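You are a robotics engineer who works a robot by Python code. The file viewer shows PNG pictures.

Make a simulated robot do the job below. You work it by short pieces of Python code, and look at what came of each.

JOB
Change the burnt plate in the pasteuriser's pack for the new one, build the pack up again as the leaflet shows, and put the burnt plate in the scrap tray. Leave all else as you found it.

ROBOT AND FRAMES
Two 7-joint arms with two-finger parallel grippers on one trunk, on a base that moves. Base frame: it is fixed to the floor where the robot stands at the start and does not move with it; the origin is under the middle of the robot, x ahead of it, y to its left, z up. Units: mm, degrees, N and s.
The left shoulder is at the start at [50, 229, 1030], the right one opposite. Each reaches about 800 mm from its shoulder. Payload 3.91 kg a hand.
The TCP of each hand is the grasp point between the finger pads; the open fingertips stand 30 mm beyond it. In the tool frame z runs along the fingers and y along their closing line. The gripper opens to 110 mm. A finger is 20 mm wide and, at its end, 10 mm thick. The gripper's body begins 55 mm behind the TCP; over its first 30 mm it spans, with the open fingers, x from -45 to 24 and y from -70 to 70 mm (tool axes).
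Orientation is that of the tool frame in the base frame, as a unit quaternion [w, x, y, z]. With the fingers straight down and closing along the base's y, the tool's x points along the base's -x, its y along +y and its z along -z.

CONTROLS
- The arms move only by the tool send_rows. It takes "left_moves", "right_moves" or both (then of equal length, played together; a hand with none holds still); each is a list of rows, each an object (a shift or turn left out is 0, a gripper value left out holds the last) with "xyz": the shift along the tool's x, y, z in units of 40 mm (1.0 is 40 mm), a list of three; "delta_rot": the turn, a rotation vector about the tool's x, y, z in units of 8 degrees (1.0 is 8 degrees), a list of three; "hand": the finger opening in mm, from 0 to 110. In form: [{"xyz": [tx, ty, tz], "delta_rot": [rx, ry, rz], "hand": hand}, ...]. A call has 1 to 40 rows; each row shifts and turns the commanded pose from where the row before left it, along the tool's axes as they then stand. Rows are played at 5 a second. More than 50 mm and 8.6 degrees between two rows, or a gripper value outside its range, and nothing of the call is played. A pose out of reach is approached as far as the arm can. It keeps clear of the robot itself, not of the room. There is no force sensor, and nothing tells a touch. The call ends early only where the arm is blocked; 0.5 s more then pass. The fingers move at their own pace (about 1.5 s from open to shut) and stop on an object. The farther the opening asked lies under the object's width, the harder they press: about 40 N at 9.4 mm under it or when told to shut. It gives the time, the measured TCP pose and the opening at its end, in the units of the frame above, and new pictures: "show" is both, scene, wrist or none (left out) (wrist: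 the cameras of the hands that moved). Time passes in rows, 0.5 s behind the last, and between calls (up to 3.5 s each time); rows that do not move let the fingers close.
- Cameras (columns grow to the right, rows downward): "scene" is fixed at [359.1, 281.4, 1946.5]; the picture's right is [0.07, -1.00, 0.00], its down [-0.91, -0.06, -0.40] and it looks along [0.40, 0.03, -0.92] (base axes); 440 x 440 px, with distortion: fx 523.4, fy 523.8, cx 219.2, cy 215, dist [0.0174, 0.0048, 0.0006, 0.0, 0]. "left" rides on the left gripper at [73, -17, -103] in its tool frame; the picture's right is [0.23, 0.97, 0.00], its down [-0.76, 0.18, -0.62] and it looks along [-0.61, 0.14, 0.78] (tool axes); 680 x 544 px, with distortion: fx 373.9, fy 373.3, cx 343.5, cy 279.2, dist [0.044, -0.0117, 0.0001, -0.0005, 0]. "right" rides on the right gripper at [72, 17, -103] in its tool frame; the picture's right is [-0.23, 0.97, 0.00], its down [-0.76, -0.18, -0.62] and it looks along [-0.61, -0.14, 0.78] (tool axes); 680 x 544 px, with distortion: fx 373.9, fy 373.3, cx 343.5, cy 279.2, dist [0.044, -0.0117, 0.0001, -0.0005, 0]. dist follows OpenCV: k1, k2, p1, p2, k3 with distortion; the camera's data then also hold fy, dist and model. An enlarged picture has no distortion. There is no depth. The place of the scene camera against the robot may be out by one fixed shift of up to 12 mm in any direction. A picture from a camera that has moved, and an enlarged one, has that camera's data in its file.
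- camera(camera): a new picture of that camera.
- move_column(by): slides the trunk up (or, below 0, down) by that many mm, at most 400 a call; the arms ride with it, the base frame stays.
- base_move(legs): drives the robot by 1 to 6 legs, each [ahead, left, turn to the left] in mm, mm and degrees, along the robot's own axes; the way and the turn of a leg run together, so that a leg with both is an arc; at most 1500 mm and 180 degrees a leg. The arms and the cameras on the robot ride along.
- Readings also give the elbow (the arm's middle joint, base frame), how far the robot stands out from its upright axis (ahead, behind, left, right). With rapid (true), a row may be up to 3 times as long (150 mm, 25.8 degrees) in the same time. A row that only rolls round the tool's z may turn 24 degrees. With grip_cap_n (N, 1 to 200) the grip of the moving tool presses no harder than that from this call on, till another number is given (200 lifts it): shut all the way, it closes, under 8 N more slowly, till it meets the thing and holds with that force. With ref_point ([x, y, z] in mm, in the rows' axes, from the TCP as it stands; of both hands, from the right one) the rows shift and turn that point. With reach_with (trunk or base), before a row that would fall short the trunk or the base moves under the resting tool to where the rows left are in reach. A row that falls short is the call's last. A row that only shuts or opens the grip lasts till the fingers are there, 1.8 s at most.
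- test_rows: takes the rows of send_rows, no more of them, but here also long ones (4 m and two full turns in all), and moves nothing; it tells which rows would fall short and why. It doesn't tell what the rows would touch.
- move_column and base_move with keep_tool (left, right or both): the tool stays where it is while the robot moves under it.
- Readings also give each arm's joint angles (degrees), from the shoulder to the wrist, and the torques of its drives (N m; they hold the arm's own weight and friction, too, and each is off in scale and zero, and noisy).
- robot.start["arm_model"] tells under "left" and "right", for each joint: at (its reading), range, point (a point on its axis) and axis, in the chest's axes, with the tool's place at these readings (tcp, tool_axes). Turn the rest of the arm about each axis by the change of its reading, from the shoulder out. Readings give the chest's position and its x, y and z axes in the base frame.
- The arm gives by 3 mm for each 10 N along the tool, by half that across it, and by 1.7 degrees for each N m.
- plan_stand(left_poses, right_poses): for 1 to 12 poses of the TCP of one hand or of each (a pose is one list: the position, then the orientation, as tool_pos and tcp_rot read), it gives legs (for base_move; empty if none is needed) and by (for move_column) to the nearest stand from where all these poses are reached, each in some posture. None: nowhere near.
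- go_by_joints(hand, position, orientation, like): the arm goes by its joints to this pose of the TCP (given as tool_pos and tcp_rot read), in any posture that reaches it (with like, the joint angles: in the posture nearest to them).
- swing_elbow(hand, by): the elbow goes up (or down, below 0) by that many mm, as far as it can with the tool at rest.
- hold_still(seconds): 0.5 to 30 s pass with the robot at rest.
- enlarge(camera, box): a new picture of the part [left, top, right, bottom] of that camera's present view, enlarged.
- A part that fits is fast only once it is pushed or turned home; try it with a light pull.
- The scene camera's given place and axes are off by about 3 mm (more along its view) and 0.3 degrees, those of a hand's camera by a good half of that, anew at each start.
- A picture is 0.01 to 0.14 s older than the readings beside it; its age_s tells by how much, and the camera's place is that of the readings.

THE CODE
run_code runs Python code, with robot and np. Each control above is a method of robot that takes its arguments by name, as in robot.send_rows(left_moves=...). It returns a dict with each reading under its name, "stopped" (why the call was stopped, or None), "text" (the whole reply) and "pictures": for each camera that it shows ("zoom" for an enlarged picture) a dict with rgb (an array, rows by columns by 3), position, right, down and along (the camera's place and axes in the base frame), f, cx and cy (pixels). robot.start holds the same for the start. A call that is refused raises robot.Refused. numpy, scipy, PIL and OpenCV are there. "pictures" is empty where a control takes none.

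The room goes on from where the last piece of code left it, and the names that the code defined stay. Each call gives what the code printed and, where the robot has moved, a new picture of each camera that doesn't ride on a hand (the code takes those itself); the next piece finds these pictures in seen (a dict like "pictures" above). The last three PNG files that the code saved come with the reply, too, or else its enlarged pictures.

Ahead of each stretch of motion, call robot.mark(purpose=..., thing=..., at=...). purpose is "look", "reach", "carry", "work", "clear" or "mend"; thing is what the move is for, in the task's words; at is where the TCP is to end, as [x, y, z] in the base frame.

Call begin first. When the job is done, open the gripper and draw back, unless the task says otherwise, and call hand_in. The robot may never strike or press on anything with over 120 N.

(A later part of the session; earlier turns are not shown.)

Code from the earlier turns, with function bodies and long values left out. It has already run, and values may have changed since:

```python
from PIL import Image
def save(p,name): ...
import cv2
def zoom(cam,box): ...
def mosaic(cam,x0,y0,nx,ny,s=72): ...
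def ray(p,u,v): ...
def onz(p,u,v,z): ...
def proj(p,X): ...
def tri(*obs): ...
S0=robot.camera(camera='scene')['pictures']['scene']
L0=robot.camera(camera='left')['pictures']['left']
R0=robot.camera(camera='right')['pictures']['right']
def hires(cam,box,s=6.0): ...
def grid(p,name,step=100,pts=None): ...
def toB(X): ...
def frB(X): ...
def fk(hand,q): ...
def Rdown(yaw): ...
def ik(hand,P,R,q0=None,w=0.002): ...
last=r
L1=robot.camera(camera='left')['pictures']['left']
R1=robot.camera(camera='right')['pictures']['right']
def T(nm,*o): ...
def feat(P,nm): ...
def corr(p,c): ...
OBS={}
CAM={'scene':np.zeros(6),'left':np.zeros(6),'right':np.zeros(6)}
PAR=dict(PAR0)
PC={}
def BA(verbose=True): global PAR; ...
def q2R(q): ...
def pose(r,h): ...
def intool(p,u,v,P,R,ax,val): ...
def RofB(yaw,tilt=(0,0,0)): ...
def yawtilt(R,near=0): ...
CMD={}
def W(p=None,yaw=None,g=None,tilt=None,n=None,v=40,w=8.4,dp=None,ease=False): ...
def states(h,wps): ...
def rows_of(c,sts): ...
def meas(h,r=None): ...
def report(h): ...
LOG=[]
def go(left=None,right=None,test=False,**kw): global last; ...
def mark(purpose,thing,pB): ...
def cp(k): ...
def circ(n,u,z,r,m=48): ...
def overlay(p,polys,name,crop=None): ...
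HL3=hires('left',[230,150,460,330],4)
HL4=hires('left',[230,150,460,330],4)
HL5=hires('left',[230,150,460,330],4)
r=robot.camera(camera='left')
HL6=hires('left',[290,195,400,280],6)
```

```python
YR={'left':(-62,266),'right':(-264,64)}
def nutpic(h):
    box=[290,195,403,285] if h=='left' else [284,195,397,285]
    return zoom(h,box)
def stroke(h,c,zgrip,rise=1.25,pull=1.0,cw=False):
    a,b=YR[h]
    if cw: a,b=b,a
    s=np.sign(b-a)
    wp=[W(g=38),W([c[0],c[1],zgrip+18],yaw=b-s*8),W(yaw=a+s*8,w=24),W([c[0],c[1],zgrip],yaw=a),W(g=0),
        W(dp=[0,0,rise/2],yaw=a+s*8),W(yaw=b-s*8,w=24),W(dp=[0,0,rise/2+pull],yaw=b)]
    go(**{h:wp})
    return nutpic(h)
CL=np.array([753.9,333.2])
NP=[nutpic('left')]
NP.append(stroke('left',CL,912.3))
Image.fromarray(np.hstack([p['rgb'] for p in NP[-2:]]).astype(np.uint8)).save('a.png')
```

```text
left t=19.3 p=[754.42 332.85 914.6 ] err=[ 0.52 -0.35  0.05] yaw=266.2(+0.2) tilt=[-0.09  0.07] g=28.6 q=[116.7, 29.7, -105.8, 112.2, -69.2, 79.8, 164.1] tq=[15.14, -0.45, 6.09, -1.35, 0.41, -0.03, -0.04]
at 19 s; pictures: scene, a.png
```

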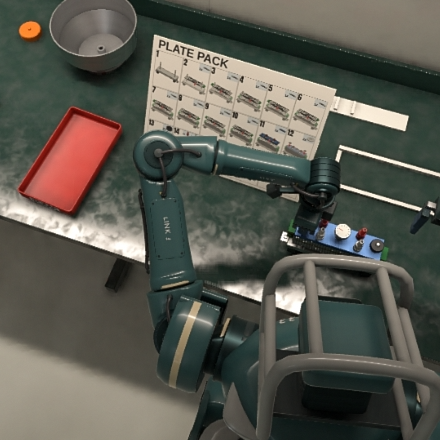

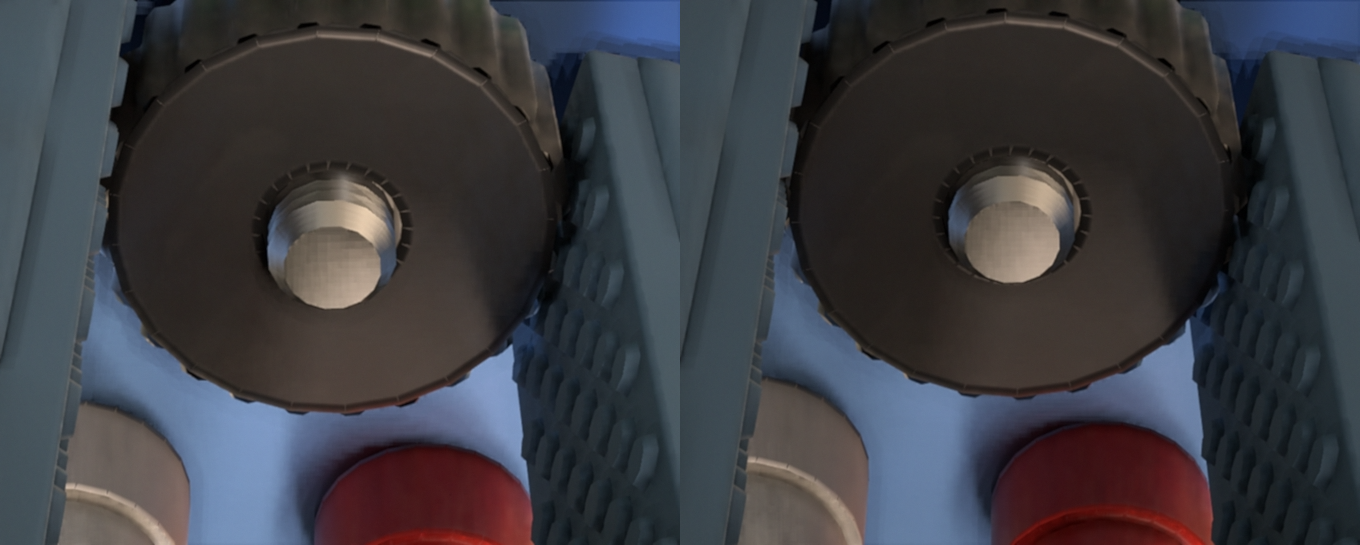

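```python
kL=2
NP.append(stroke('left',CL,911.0+1.14*kL,rise=1.14,pull=1.5)); kL+=1
Image.fromarray(np.hstack([p['rgb'] for p in NP[-2:]]).astype(np.uint8)).save('a.png')
```

```text
left t=26.9 p=[754.42 335.54 916.3 ] err=[0.52 2.34 0.38] yaw=266.2(+0.2) tilt=[ 0.25 -0.06] g=28.6 q=[111.7, 30.6, -100.1, 112.2, -72.5, 84.6, 165.6] tq=[14.22, -1.55, 6.53, -1.09, 0.49, -0.95, -0.05]
at 27 s; pictures: scene, a.png
```

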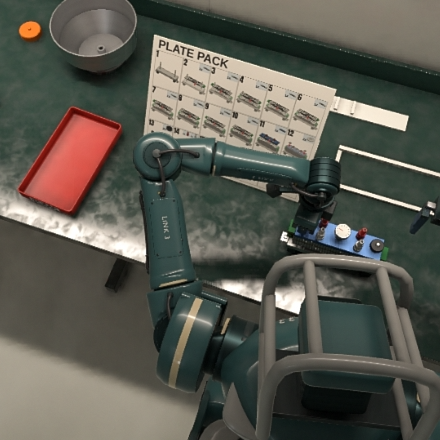

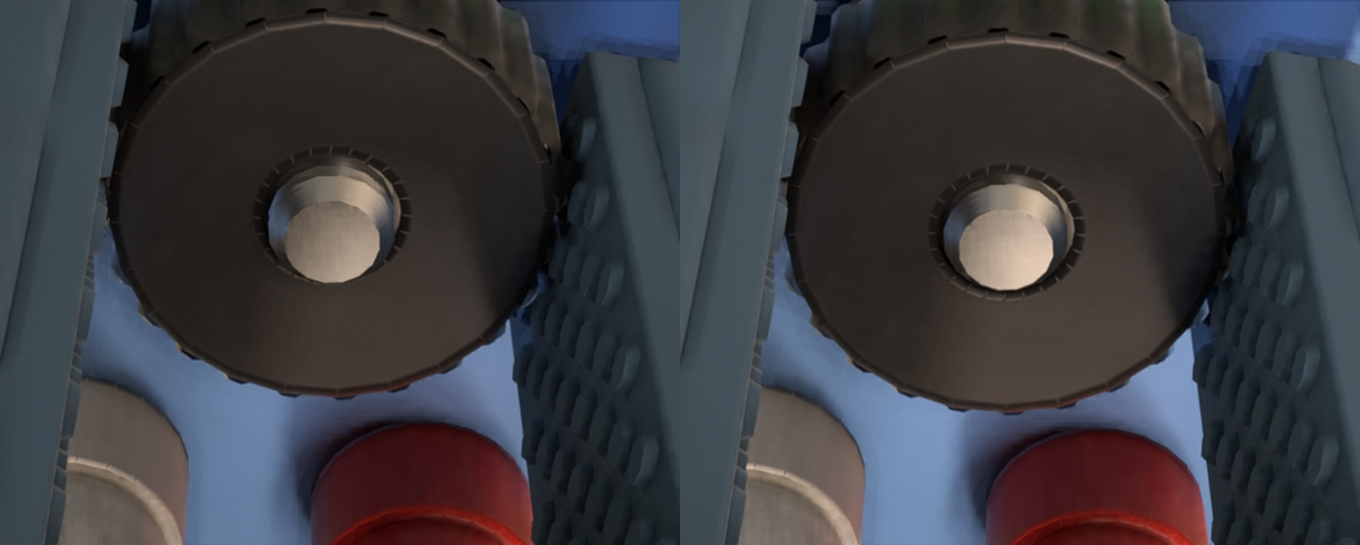

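```python
NP.append(stroke('left',CL,911.0+1.14*kL,rise=1.14,pull=2.0)); kL+=1
Image.fromarray(np.hstack([p['rgb'] for p in NP[-2:]]).astype(np.uint8)).save('a.png')
```

```text
left t=34.5 p=[754.07 333.78 917.  ] err=[ 0.17  0.58 -0.56] yaw=266.0(-0.0) tilt=[-0.32 -0.03] g=28.6 q=[112.1, 30.7, -100.5, 112.2, -72.0, 83.7, 165.2] tq=[15.4, 0.83, 5.4, -2.13, 0.11, 0.91, -0.02]
at 34 s; pictures: scene, a.png
```

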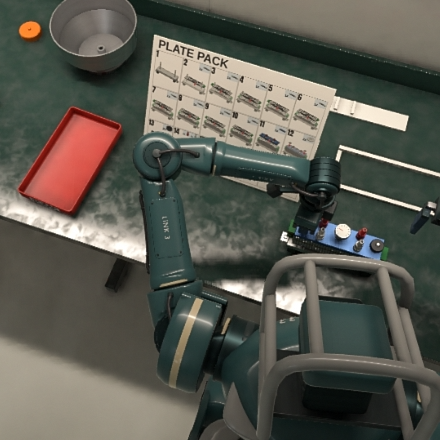

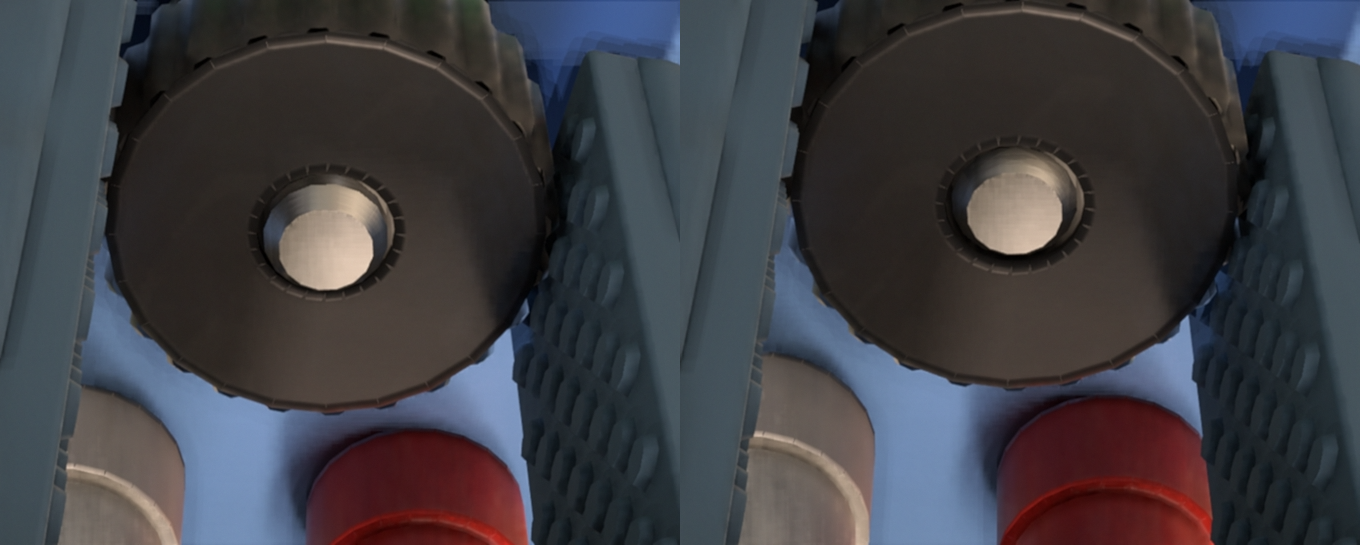

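```python
def stroke(h,c,zgrip,rise=1.14,pull=2.0,cw=False):
    a,b=YR[h]
    if cw: a,b=b,a
    s=np.sign(b-a)
    wp=[W(g=38),W([c[0],c[1],zgrip+18],yaw=b-s*8),W(yaw=a+s*8,w=24),W([c[0],c[1],zgrip+2],yaw=a),W([c[0],c[1],zgrip]),W(g=0),
        W(dp=[0,0,rise/2],yaw=a+s*8),W(yaw=b-s*8,w=24),W(dp=[0,0,rise/2+pull],yaw=b)]
    go(**{h:wp})
    return nutpic(h)
NP.append(stroke('left',CL,911.0+1.14*kL,pull=2.5)); kL+=1
Image.fromarray(np.hstack([p['rgb'] for p in NP[-2:]]).astype(np.uint8)).save('a.png')
```

```text
left t=42.3 p=[754.39 332.21 921.1 ] err=[ 0.49 -0.99  1.9 ] yaw=266.0(-0.0) tilt=[ 0.43 -0.2 ] g=28.5 q=[114.2, 29.9, -102.0, 111.8, -70.6, 83.4, 164.9] tq=[13.71, 0.25, 5.94, -1.79, -0.08, -0.58, -0.03]
at 42 s; pictures: scene, a.png
```

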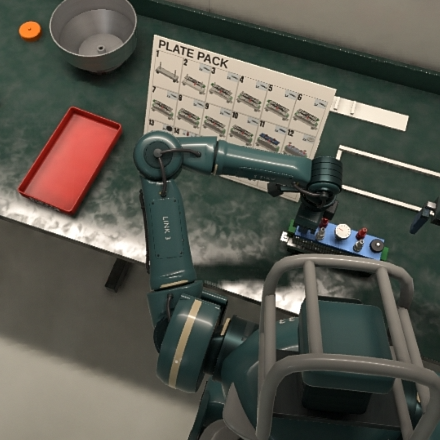

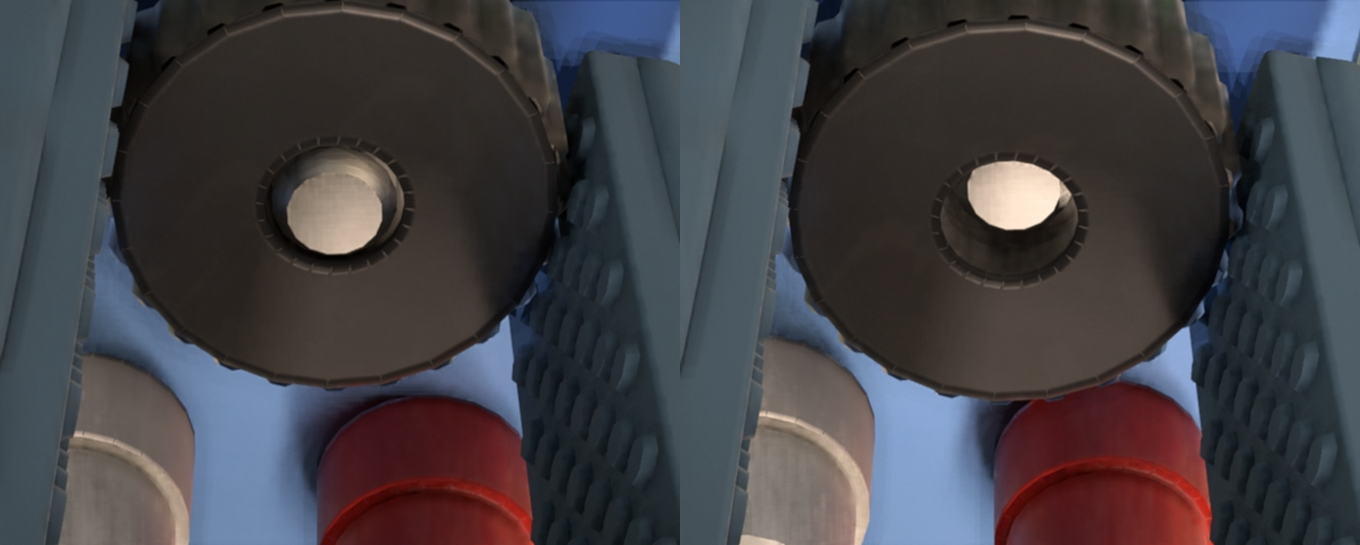

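```python
mark('carry','left nut',[700,440,805])
go(left=[W(dp=[0,0,7],v=4)])
NP.append(nutpic('left'))
Image.fromarray(np.hstack([p['rgb'] for p in NP[-2:]]).astype(np.uint8)).save('a.png')
```

```text
left t=43.0 p=[752.78 333.95 928.3 ] err=[-1.12  0.75  2.1 ] yaw=265.9(-0.1) tilt=[ 0.12 -0.4 ] g=28.5 q=[114.8, 30.3, -101.3, 111.8, -70.0, 83.8, 164.7] tq=[13.53, -0.54, 5.55, -1.71, 0.35, -0.06, -0.16]
at 43 s; pictures: scene, a.png
```

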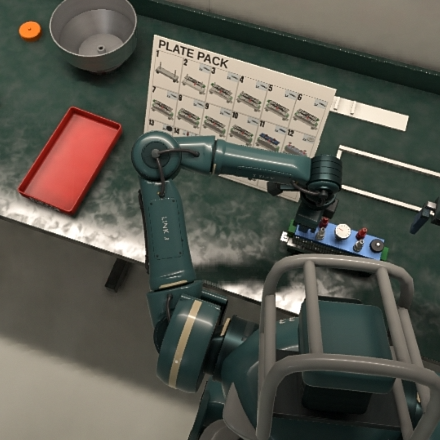

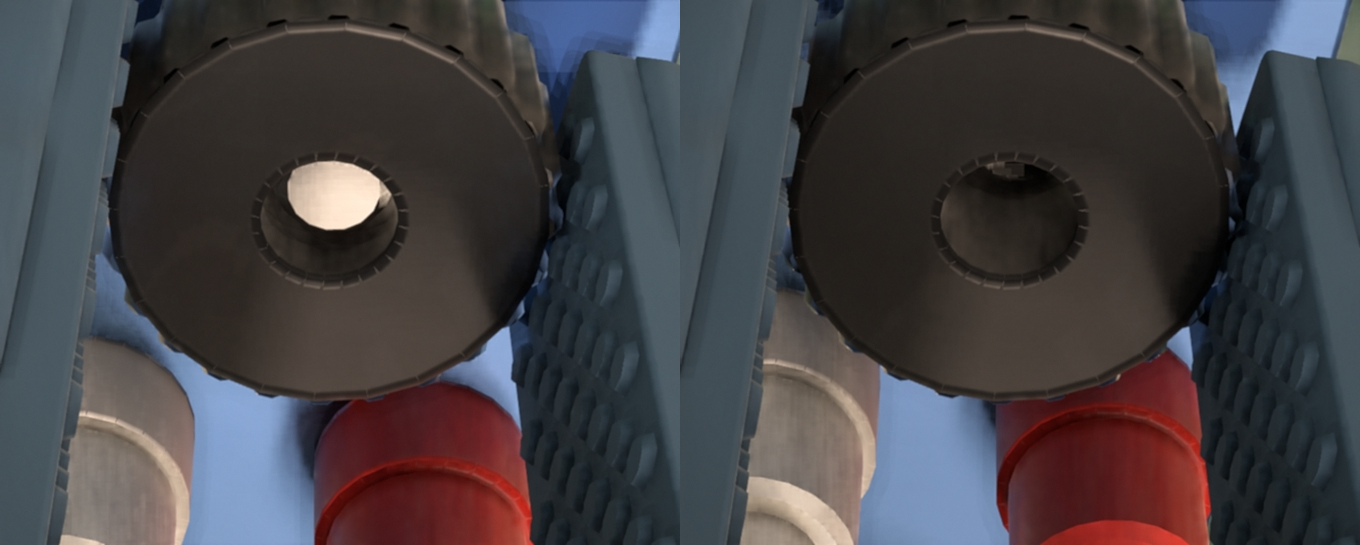

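```python
go(left=[W(dp=[0,0,12],v=12),W([750,340,962],yaw=258,v=25)])
HL7=hires('left',[200,20,520,300],4); grid(HL7,'a.png')
SH2=hires('scene',[272,170,398,265],9); grid(SH2,'b.png')
```

```text
left t=44.8 p=[749.52 340.22 962.8 ] err=[-0.48  0.22  0.8 ] yaw=258.0(-0.0) tilt=[-0.08 -0.08] g=28.5 q=[116.9, 31.8, -97.7, 110.8, -66.4, 88.3, 155.4] tq=[12.51, 0.18, 4.72, -2.51, -0.17, 0.05, -0.13]
at 45 s; pictures: scene, a.png, b.png
```

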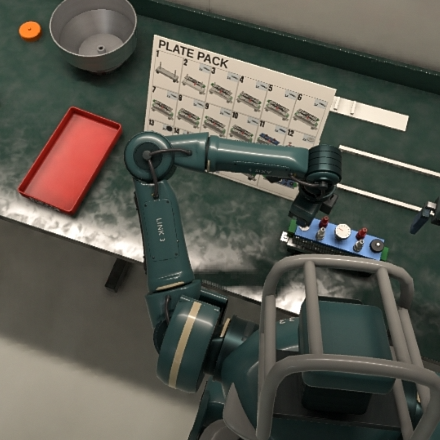

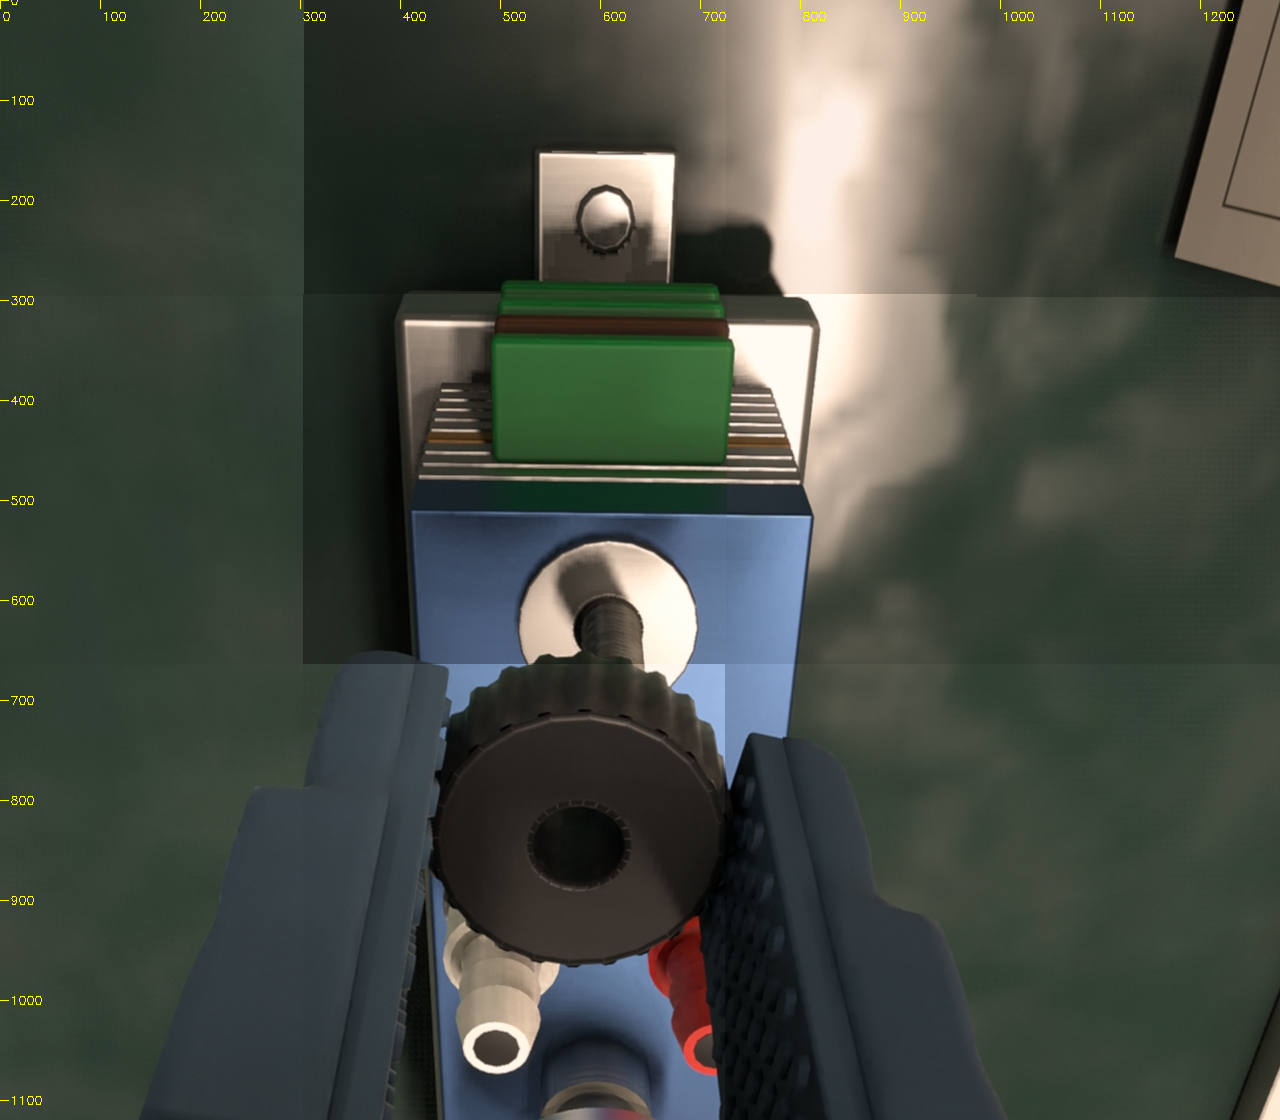

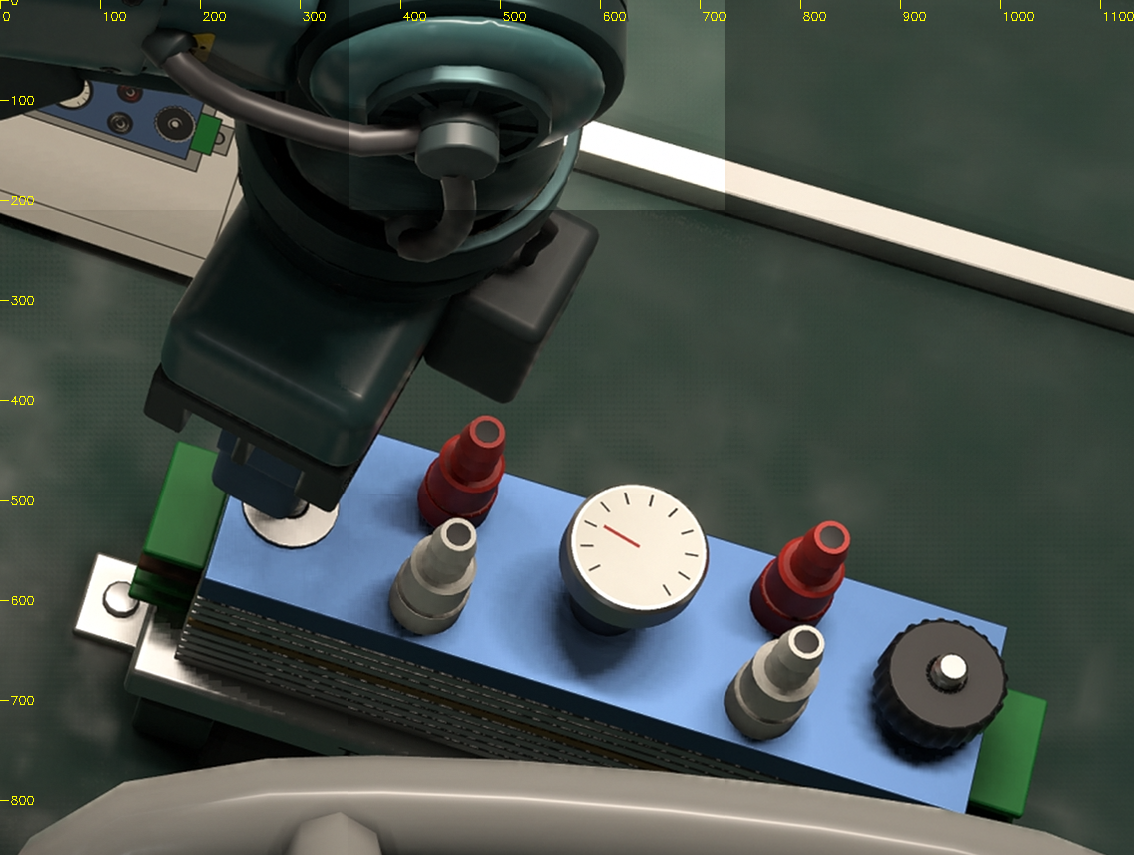

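```python
PSIG=np.array([.7,.7,.7,.14,.14,.14])
OBS['HL7']=('left',HL7,dict(cov_NL=(412,511),cov_FL=(812,516),foot_NL=(539,151),foot_FL=(675,154),base_NL=(404,320),base_FL=(812,326),plate_NL=(442,383),plate_FL=(768,388),tab_NL=(494,346),tab_FL=(732,350),nip_NL=(496,1048),leaf=(1175,257)))
OBS['HL2'][2]['leaf']=(1169,459); OBS['H0'][2]['leaf']=(260,23); OBS['HR1'][2]['leaf']=(1333,645)
PAR.update({'leaf.n':855,'leaf.u':358,'leaf.z':778})
BA()
def ortho(p,nr,ur,z,res=0.5):
    nn,uu=np.meshgrid(np.arange(nr[1],nr[0],-res),np.arange(ur[1],ur[0],-res),indexing='ij')
    X=frB(np.stack([nn.ravel(),uu.ravel(),np.full(nn.size,z)],1)); uv=proj(p,X).astype(np.float32)
    return cv2.remap(np.asarray(p['rgb']).astype(np.uint8),uv[:,0].reshape(nn.shape),uv[:,1].reshape(nn.shape),cv2.INTER_LINEAR)
def hp(im):
    g=np.log(im.astype(np.float32).mean(2)+10); return cv2.GaussianBlur(g,(0,0),2)-cv2.GaussianBlur(g,(0,0),10)
Sc=corr(S0,CAM['scene']); Lc=corr(L1,CAM['left']+PC['HL1']); Rc=corr(R1,CAM['right']+PC['HR1'])
for nm,A,B,nr,ur in (('S-L',Sc,Lc,(690,830),(420,600)),('S-R',Sc,Rc,(700,850),(20,110)),('L-R',Lc,Rc,(830,880),(200,300))):
    zs=np.arange(760,790,1.); sc=[np.corrcoef(hp(ortho(A,nr,ur,z)).ravel(),hp(ortho(B,nr,ur,z)).ravel())[0,1] for z in zs]
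    print(nm,zs[int(np.argmax(sc))],np.round(sc,2)[::3])
```

```text
H0 {'nut_R': (5.0, -0.0), 'base_NL': (2.0, -3.0), 'plate_NL': (-3.0, 2.0), 'plate_NR': (-2.0, 1.0)} rms 1.32
HL1 {'tab_NL': (-2.0, 1.0)} rms 0.81
HR1 {'nut_R': (-3.0, -0.0)} rms 0.81
HL2 {} rms 0.91
HL7 {'tab_NL': (0.0, -3.0), 'tab_FL': (0.0, -3.0)} rms 1.29
n0=754.33±0.7, u0=252.85±0.7, yaw=0.08±0.1, zc=872.76±1.7, hl=94.65±0.4, hw=25.43±0.1, rs=79.91±0.4, zr=896.98±1.6, zn=890.88±1.7, ng=-0.00±100.0, zg=909.68±1.6, nu=41.88±0.2, nn=13.99±0.1, zp=916.15±1.6, fl=121.50±0.6, fw=11.53±0.1, zf=779.25±2.2, bl=103.80±0.5, bw=31.32±0.2, zb=816.07±2.0, pl=94.66±0.5, pw=25.52±0.2, tl=110.40±0.5, tw=15.58±0.1, ztR=859.24±1.8, ztL=854.80±1.8, leaf.n=851.71±1.1, leaf.u=360.59±0.8, leaf.z=781.48±2.4
{'scene': array([-1.77, -0.58, -2.4 ,  0.12,  0.02,  0.04]), 'left': array([-0.84, -0.68,  0.22,  0.1 , -0.07,  0.08]), 'right': array([-0.06,  0.87,  0.3 ,  0.05,  0.03, -0.03])}
S-L 776.0 [0.3  0.38 0.47 0.55 0.61 0.64 0.63 0.57 0.49 0.39]
S-R 774.0 [0.36 0.42 0.47 0.52 0.55 0.55 0.52 0.47 0.4  0.33]
L-R 778.0 [ 0.03  0.02  0.01 -0.01  0.01  0.06  0.07  0.05 -0.   -0.05]
at 45 s; pictures: none, as the robot has not moved
```

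```python
ZB=775.8
NR=toB(feat(PAR,'nut_R'))
wl=[W([735,405,945],v=35),W([722,445,890],v=35),W([720,450,835],v=30),W([720,450,818],v=17),W([720,450,813.3],v=5),W(n=1)]
wr=[W([NR[0],NR[1],958],yaw=-262,g=42)]
sl=states('left',wl); sr=states('right',wr); print(len(sl),len(sr))
go(left=sl,right=sr,test=True)
mark('carry','left nut',[720,450,813])
go(left=sl,right=sr[:len(sl)])
sr=sr[len(sl):]
HL8=hires('left',[230,120,460,330],4); grid(HL8,'a.png')
```

```text
9 32
32 rows every row is in reach
left t=46.9 p=[720.64 448.43 814.5 ] err=[ 0.64 -1.57  1.2 ] yaw=258.0(-0.0) tilt=[-0.08 -0.08] g=28.5 q=[104.8, 53.9, -112.2, 128.0, -89.4, 76.6, 150.7] tq=[10.78, -0.52, 4.1, -0.08, -0.03, 0.04, -0.08]
right t=46.9 p=[ 747.35  109.06 1026.2 ] err=[-1.26  3.16 -2.6 ] yaw=-74.0(+0.1) tilt=[-0.3   0.17] g=42.5 q=[125.7, 40.2, -97.5, 108.6, -59.2, 96.6, -37.9] tq=[10.39, -1.48, 4.23, -3.58, -0.02, -0.11, -0.07]
at 47 s; pictures: scene, a.png
```

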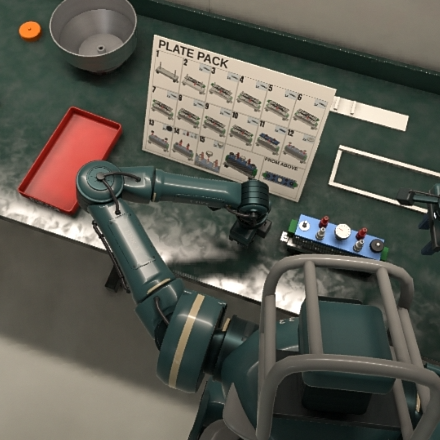

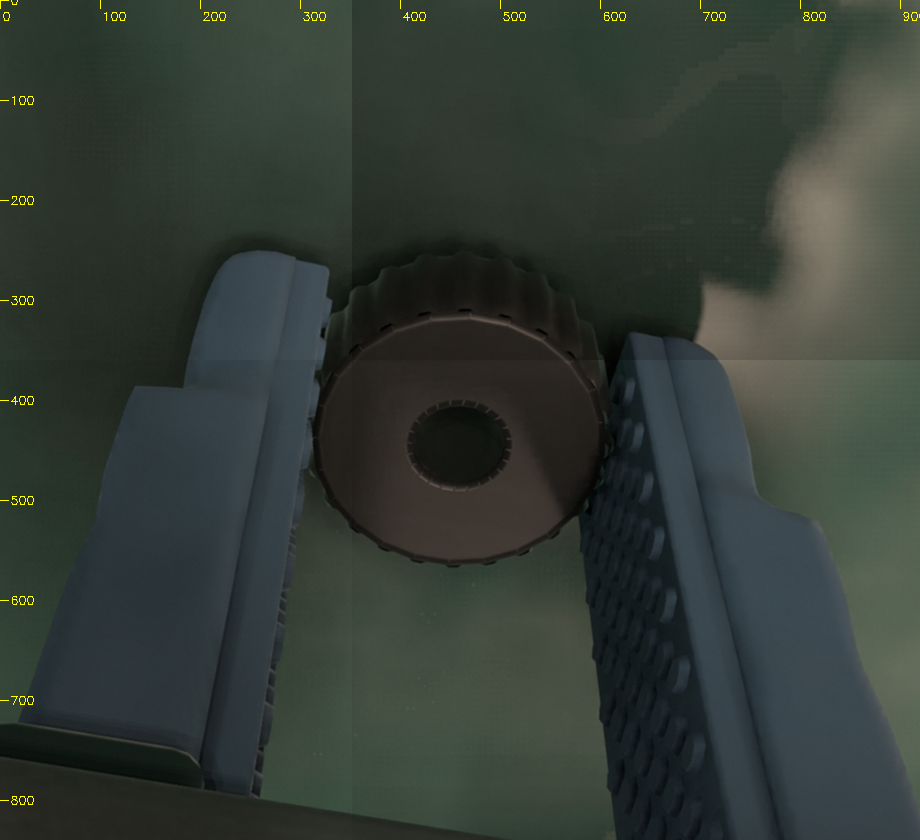

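```python
NUTL_BENCH=dict(CMD['left'])
wl=[W(g=44),W(dp=[0,0,35],v=20),W([690,435,915],g=66,v=35),W([630,375,950],yaw=256,v=35)]
sl=states('left',wl)
t=go(left=sl,right=sr,test=True)
q,e=ik('left',np.array([630,375,950])-toB(last['chest position']),Rdown(256+0.5),last['left_joint angles']); print(q,e, last['chest position'])
```

```text
23 rows every row is in reach
[123.09  41.52 -95.65 136.85 -60.98  83.78 168.97] 5.909323609300063e-05 [422.8, 149.5, 1030.6]
at 47 s; pictures: scene
```

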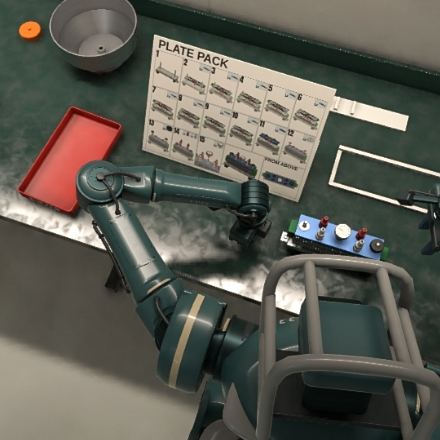

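```python
MOUNT={}
for h,P0,r0 in (('left',L0,robot.start),('right',R0,robot.start)):
    s=-1 if h=='left' else 1
    along=np.array([-0.6075,-0.1420*s,0.7816]); right=np.array([-0.2272*s,0.9738,0.0]); along/=np.linalg.norm(along)
    right-=along*(right@along); right/=np.linalg.norm(right)
    MOUNT[h]=dict(pos=np.array([72.6,17*s,-103.]),along=along,right=right,down=np.cross(along,right))
def vcam(h,p,yaw,tilt=(0,0,0)):
    R=RofB(yaw,tilt); m=MOUNT[h]; b=dict(L0)
    b.update(position=frB(p)+R@m['pos'],along=R@m['along'],right=R@m['right'],down=R@m['down']); return b
for p,y in (([630,375,950],256),([640,370,950],256),([645,365,960],254),([650,370,960],256)):
    print(p,y,proj(vcam('left',p,y),frB(np.array([[729,253,845],[729,263,870],[729,340,845]]))).round(0).tolist())
```

```text
[630, 375, 950] 256 [[477.0, 309.0], [490.0, 323.0], [507.0, 205.0]]
[640, 370, 950] 256 [[465.0, 304.0], [477.0, 318.0], [492.0, 198.0]]
[645, 365, 960] 254 [[462.0, 288.0], [473.0, 300.0], [483.0, 179.0]]
[650, 370, 960] 256 [[448.0, 296.0], [458.0, 308.0], [471.0, 191.0]]
at 47 s; pictures: none, as the robot has not moved
```

```python
wl=[W(g=44),W(dp=[0,0,35],v=20),W([690,435,915],g=22,v=35),W([632,378,952],yaw=256,v=35)]
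sl=states('left',wl)
mark('reach','right nut',[NR[0],NR[1],912])
go(left=sl,right=sr)
HR2=hires('right',[160,40,520,340],4); grid(HR2,'a.png')
L2=robot.camera(camera='left')['pictures']['left']; grid(L2,'b.png')
```

```text
left t=52.0 p=[630.53 378.46 953.8 ] err=[-1.47  0.46  1.8 ] yaw=256.1(+0.1) tilt=[0. 0.] g=21.6 q=[123.5, 42.7, -95.2, 136.8, -60.2, 84.7, 168.0] tq=[9.24, -0.35, 3.74, -2.7, -0.12, 0.13, -0.13]
right t=52.0 p=[754.75 174.49 956.9 ] err=[ 0.31  1.55 -1.1 ] yaw=-261.9(+0.1) tilt=[-0.03  0.16] g=42.5 q=[144.3, 17.9, -131.3, 109.1, -42.0, 64.0, 141.2] tq=[10.26, 0.29, 2.88, -5.22, -0.01, -0.1, -0.01]
at 52 s; pictures: scene, a.png, b.png
```

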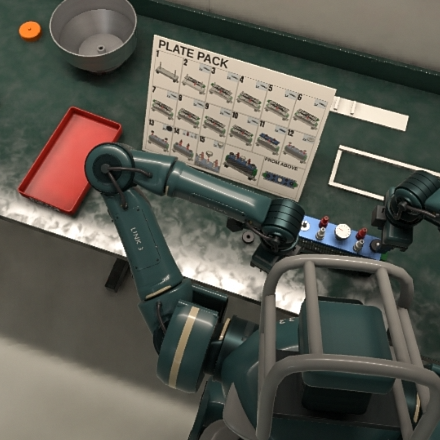

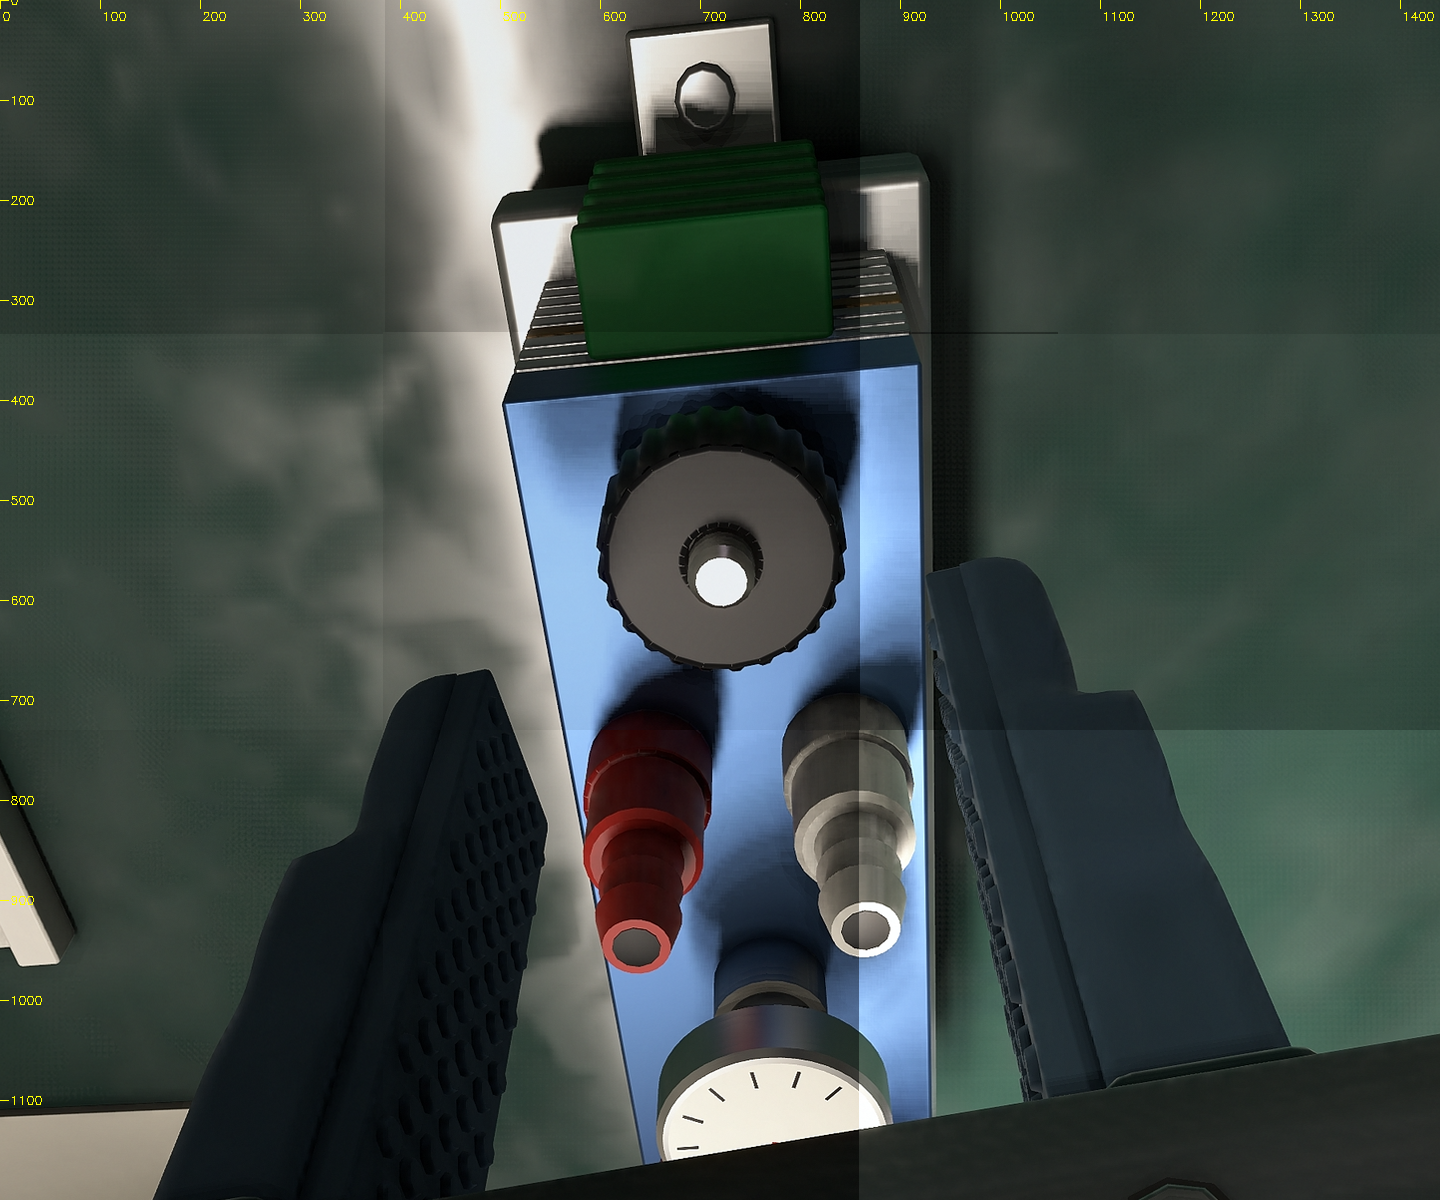

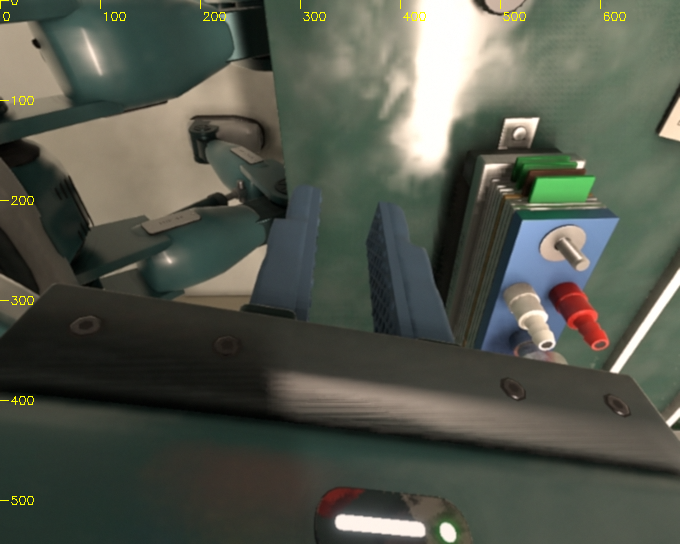

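```python
OBS['HR2']=('right',HR2,dict(rod_R=(721,582),nut_R=(721,558),cov_FR=(505,404),cov_NR=(918,366),nip_FR=(636,947),nip_NR=(865,929),foot_FR=(630,38),foot_NR=(770,24),base_FR=(499,222),base_NR=(919,183),plate_FR=(546,282),plate_NR=(884,251),tab_FR=(576,237),tab_NR=(827,207)))
HL9=hires('left',[440,100,650,370],5); grid(HL9,'a.png')
```

```text
at 52 s; pictures: a.png
```

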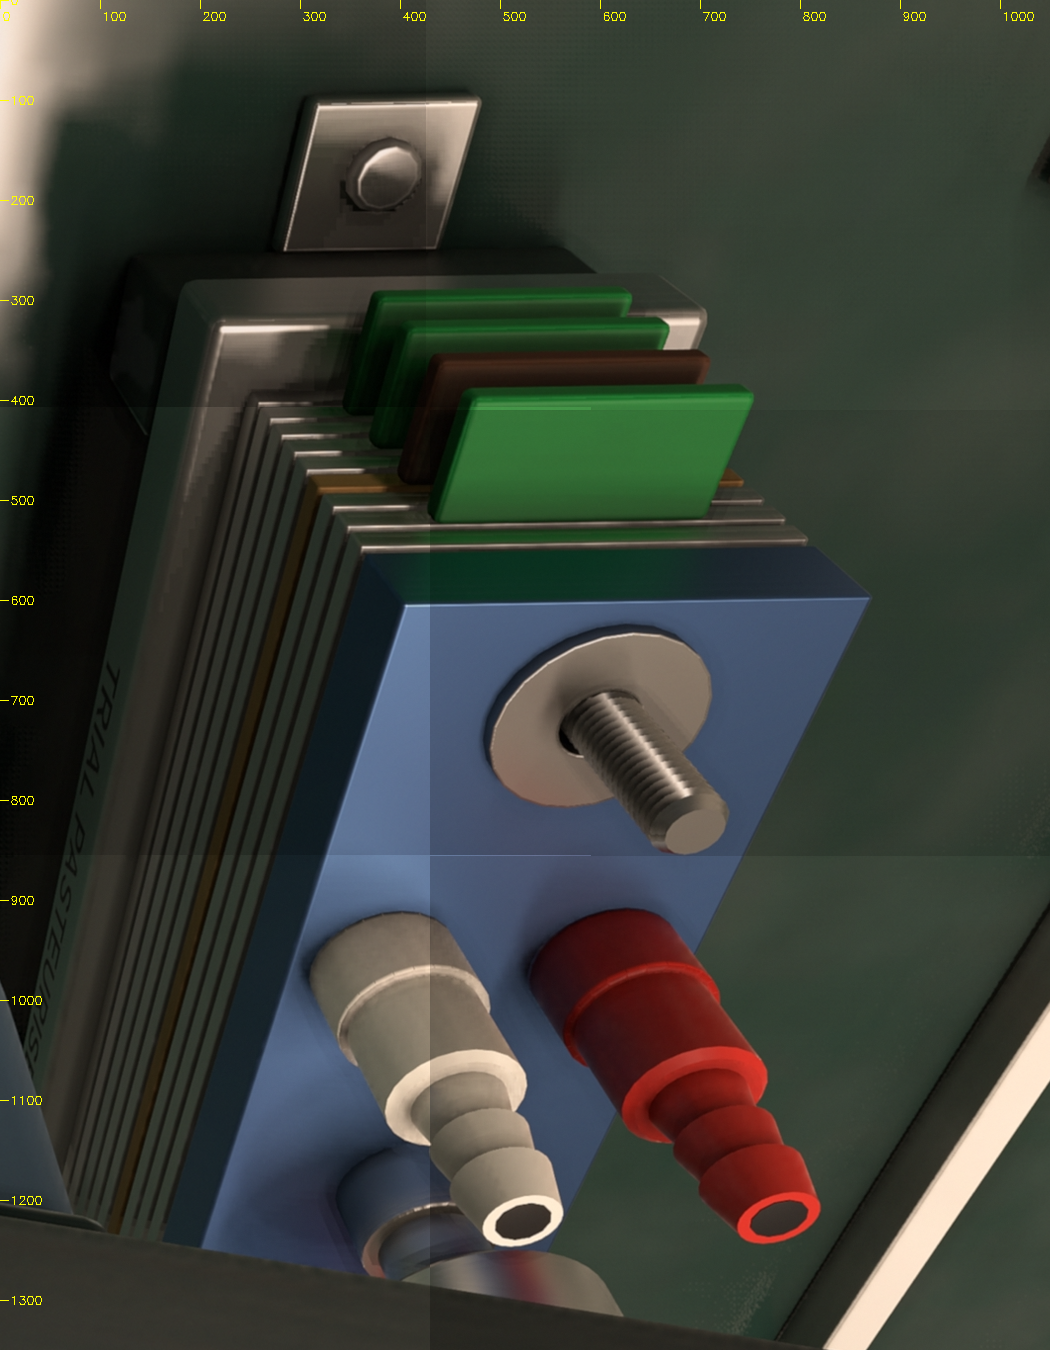

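```python
OBS['HL9']=('left',HL9,dict(rod_L=(694,829),cov_NL=(406,605),cov_FL=(871,597),nip_NL=(523,1221),nip_FL=(779,1218),foot_NL=(317,104),foot_FL=(480,102),base_NL=(222,324),base_FL=(703,316),plate_NL=(248,392),tab_NL=(475,402),tab_FL=(752,397)))
BA()
q=cp('HL9'); c=toB(feat(PAR,'cov_NL'))
def onvert(q,uv,nu):
    zs=np.arange(770,930,.05); X=frB(np.c_[np.tile(nu,(len(zs),1)),zs]); e=np.linalg.norm(proj(q,X)-uv,axis=1); i=e.argmin(); return round(zs[i],2),round(e[i],1)
print([onvert(q,np.array(uv),c[:2]) for uv in [(248,392),(258,403),(270,420),(282,436),(294,453),(307,470),(320,489),(333,508),(348,528),(362,548),(366,554),(406,605)]])
NL=toB(feat(PAR,'nut_L')); NR=toB(feat(PAR,'nut_R')); print(NL,NR)
overlay(q,[circ(NL[0],NL[1],PAR['zc']+1.6,12),circ(NL[0],NL[1],PAR['zc']+1.6,4.5),circ(NL[0],NL[1],PAR['zr']-2,4)],'a.png',(400,560,800,900))
```

```text
H0 {'nut_R': (5.0, 0.0), 'base_NL': (2.0, -3.0), 'plate_NL': (-3.0, 2.0), 'plate_NR': (-3.0, 2.0)} rms 1.36
HL1 {'tab_NL': (-3.0, 2.0)} rms 1.05
HR1 {'nut_R': (-3.0, -1.0)} rms 1.0
HL2 {'tab_NL': (-2.0, 2.0)} rms 1.0
HL7 {'tab_FL': (0.0, -3.0)} rms 1.05
HR2 {'tab_FR': (-1.0, -3.0), 'tab_NR': (-2.0, 2.0)} rms 1.35
HL9 {'rod_L': (-0.0, 7.0), 'base_NL': (-0.0, 3.0), 'base_FL': (-1.0, 3.0)} rms 1.79
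n0=754.07±0.5, u0=253.26±0.5, yaw=0.02±0.1, zc=872.60±1.4, hl=94.78±0.3, hw=25.50±0.1, rs=80.02±0.2, zr=896.51±1.3, zn=890.54±1.3, ng=0.00±100.0, zg=909.55±1.3, nu=41.93±0.2, nn=14.02±0.1, zp=915.99±1.3, fl=121.61±0.4, fw=11.46±0.1, zf=779.36±1.6, bl=103.97±0.3, bw=31.41±0.1, zb=815.68±1.5, pl=94.77±0.3, pw=25.69±0.1, tl=110.50±0.3, tw=15.59±0.1, ztR=859.03±1.4, ztL=854.64±1.4, leaf.n=851.42±0.8, leaf.u=361.00±0.6, leaf.z=781.61±1.8
{'scene': array([-3.34, -0.09, -3.44,  0.15,  0.06,  0.09]), 'left': array([-0.22, -1.03,  0.26,  0.07, -0.17,  0.1 ]), 'right': array([-0.3 ,  0.72, -0.45,  0.12,  0.05,  0.  ])}
[(np.float64(815.15), np.float64(2.5)), (np.float64(819.05), np.float64(0.9)), (np.float64(824.3), np.float64(1.3)), (np.float64(829.2), np.float64(1.1)), (np.float64(834.15), np.float64(1.6)), (np.float64(839.1), np.float64(1.2)), (np.float64(844.2), np.float64(1.9)), (np.float64(849.15), np.float64(2.7)), (np.float64(854.35), np.float64(2.5)), (np.float64(859.25), np.float64(3.1)), (np.float64(860.65), np.float64(3.4)), (np.float64(872.7), np.float64(1.4))]
[754.03 333.28 890.54] [754.1  173.23 890.54]
at 52 s; pictures: a.png
```

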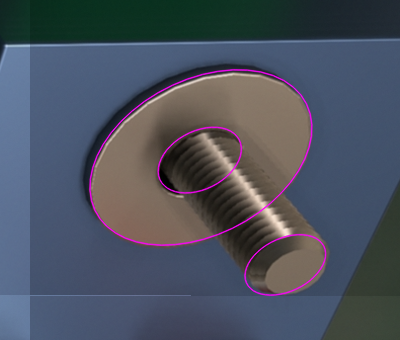

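```python
CR=np.array([754.0,173.0])
YR['right']=(-262,62)
mark('reach','right nut',[CR[0],CR[1],911.5])
go(right=[W([CR[0],CR[1],920],g=40,v=25),W([CR[0],CR[1],911.5]),W(n=1),W(g=0)])
NPR=[nutpic('right')]
mark('work','right nut',[CR[0],CR[1],913])
go(right=[W(yaw=-254,w=4),W(dp=[0,0,.5],yaw=-246),W(yaw=54,w=24),W(dp=[0,0,.7],yaw=62)])
NPR.append(nutpic('right')); kR=1
Image.fromarray(np.hstack([p['rgb'] for p in NPR[-2:]]).astype(np.uint8)).save('a.png')
```

```text
right t=53.5 p=[753.51 174.88 911.1 ] err=[-0.49  1.88 -0.4 ] yaw=-262.0(-0.0) tilt=[0.03 0.25] g=28.4 q=[140.5, 16.1, -134.4, 111.9, -46.1, 56.8, 143.8] tq=[9.79, 0.11, 2.74, -4.26, 0.39, 0.15, -0.04]
right t=57.4 p=[754.74 173.76 913.  ] err=[0.74 0.76 0.3 ] yaw=62.6(+0.6) tilt=[ 0.23 -0.11] g=28.4 q=[106.2, 31.1, -94.8, 112.0, -75.8, 88.0, -162.9] tq=[10.03, 0.3, 3.69, -0.95, 0.15, 0.42, -0.12]
at 57 s; pictures: scene, a.png
```

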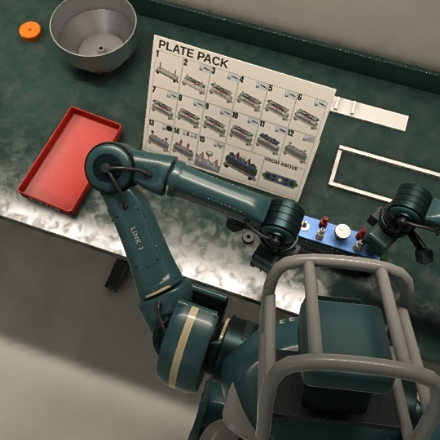

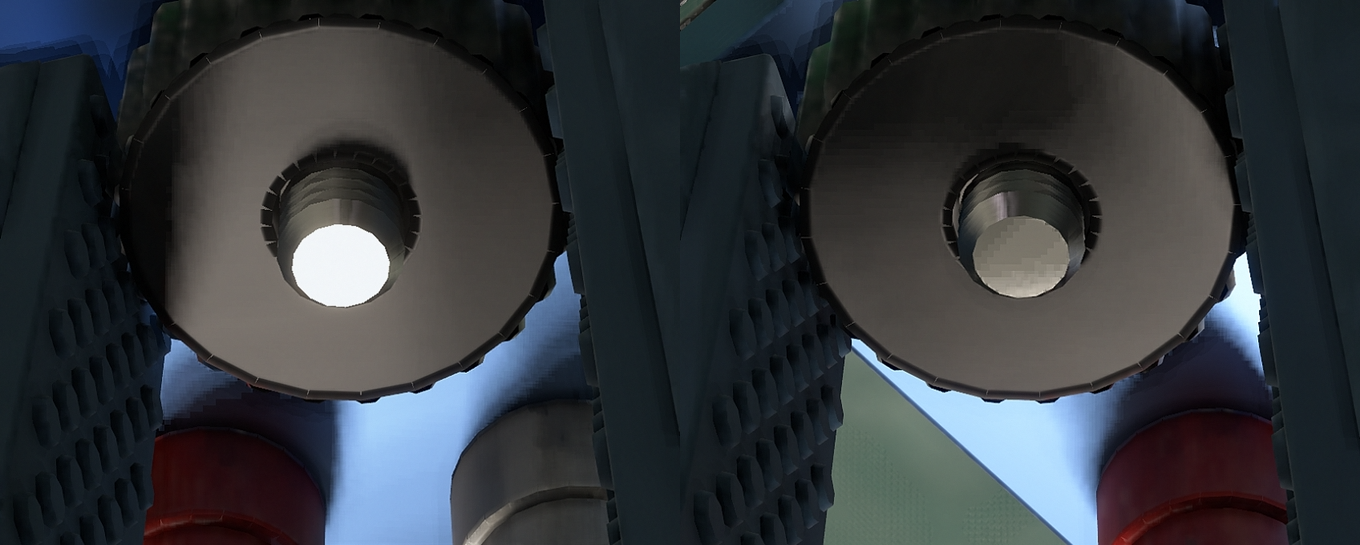

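```python
for i in range(4):
    NPR.append(stroke('right',CR,911.4+1.125*kR,rise=1.125,pull=(3.0 if i==3 else 0.3))); kR+=1
Image.fromarray(np.vstack([np.hstack([p['rgb'] for p in NPR[-4:-2]]),np.hstack([p['rgb'] for p in NPR[-2:]])]).astype(np.uint8)).save('a.png')
```

```text
right t=65.1 p=[754.34 173.34 913.4 ] err=[ 0.34  0.34 -0.55] yaw=62.5(+0.5) tilt=[-0.2 -0.3] g=28.1 q=[105.6, 30.9, -94.0, 112.1, -76.4, 89.0, -162.3] tq=[10.27, -0.65, 4.83, -1.7, 0.61, -0.4, -0.08]
right t=72.8 p=[754.17 173.2  913.1 ] err=[ 0.17  0.2  -1.98] yaw=62.4(+0.4) tilt=[0.09 0.07] g=28.2 q=[106.4, 31.1, -94.4, 111.9, -75.4, 88.5, -162.7] tq=[11.41, -1.08, 5.37, -1.05, 0.67, -0.1, -0.06]
right t=80.6 p=[754.9  175.47 916.2 ] err=[0.9  2.47 0.  ] yaw=62.6(+0.6) tilt=[ 0.22 -0.27] g=28.5 q=[106.1, 31.1, -93.8, 111.8, -75.8, 88.7, -162.7] tq=[11.97, -0.09, 3.96, -2.34, -0.31, 0.75, 0.03]
right t=88.4 p=[754.26 173.63 919.6 ] err=[ 0.26  0.63 -0.43] yaw=62.4(+0.4) tilt=[0.02 0.16] g=28.6 q=[107.6, 30.9, -94.5, 111.2, -74.1, 88.9, -163.3] tq=[11.59, -0.21, 4.52, -2.8, 0.05, -0.02, 0.06]
at 88 s; pictures: scene, a.png
```

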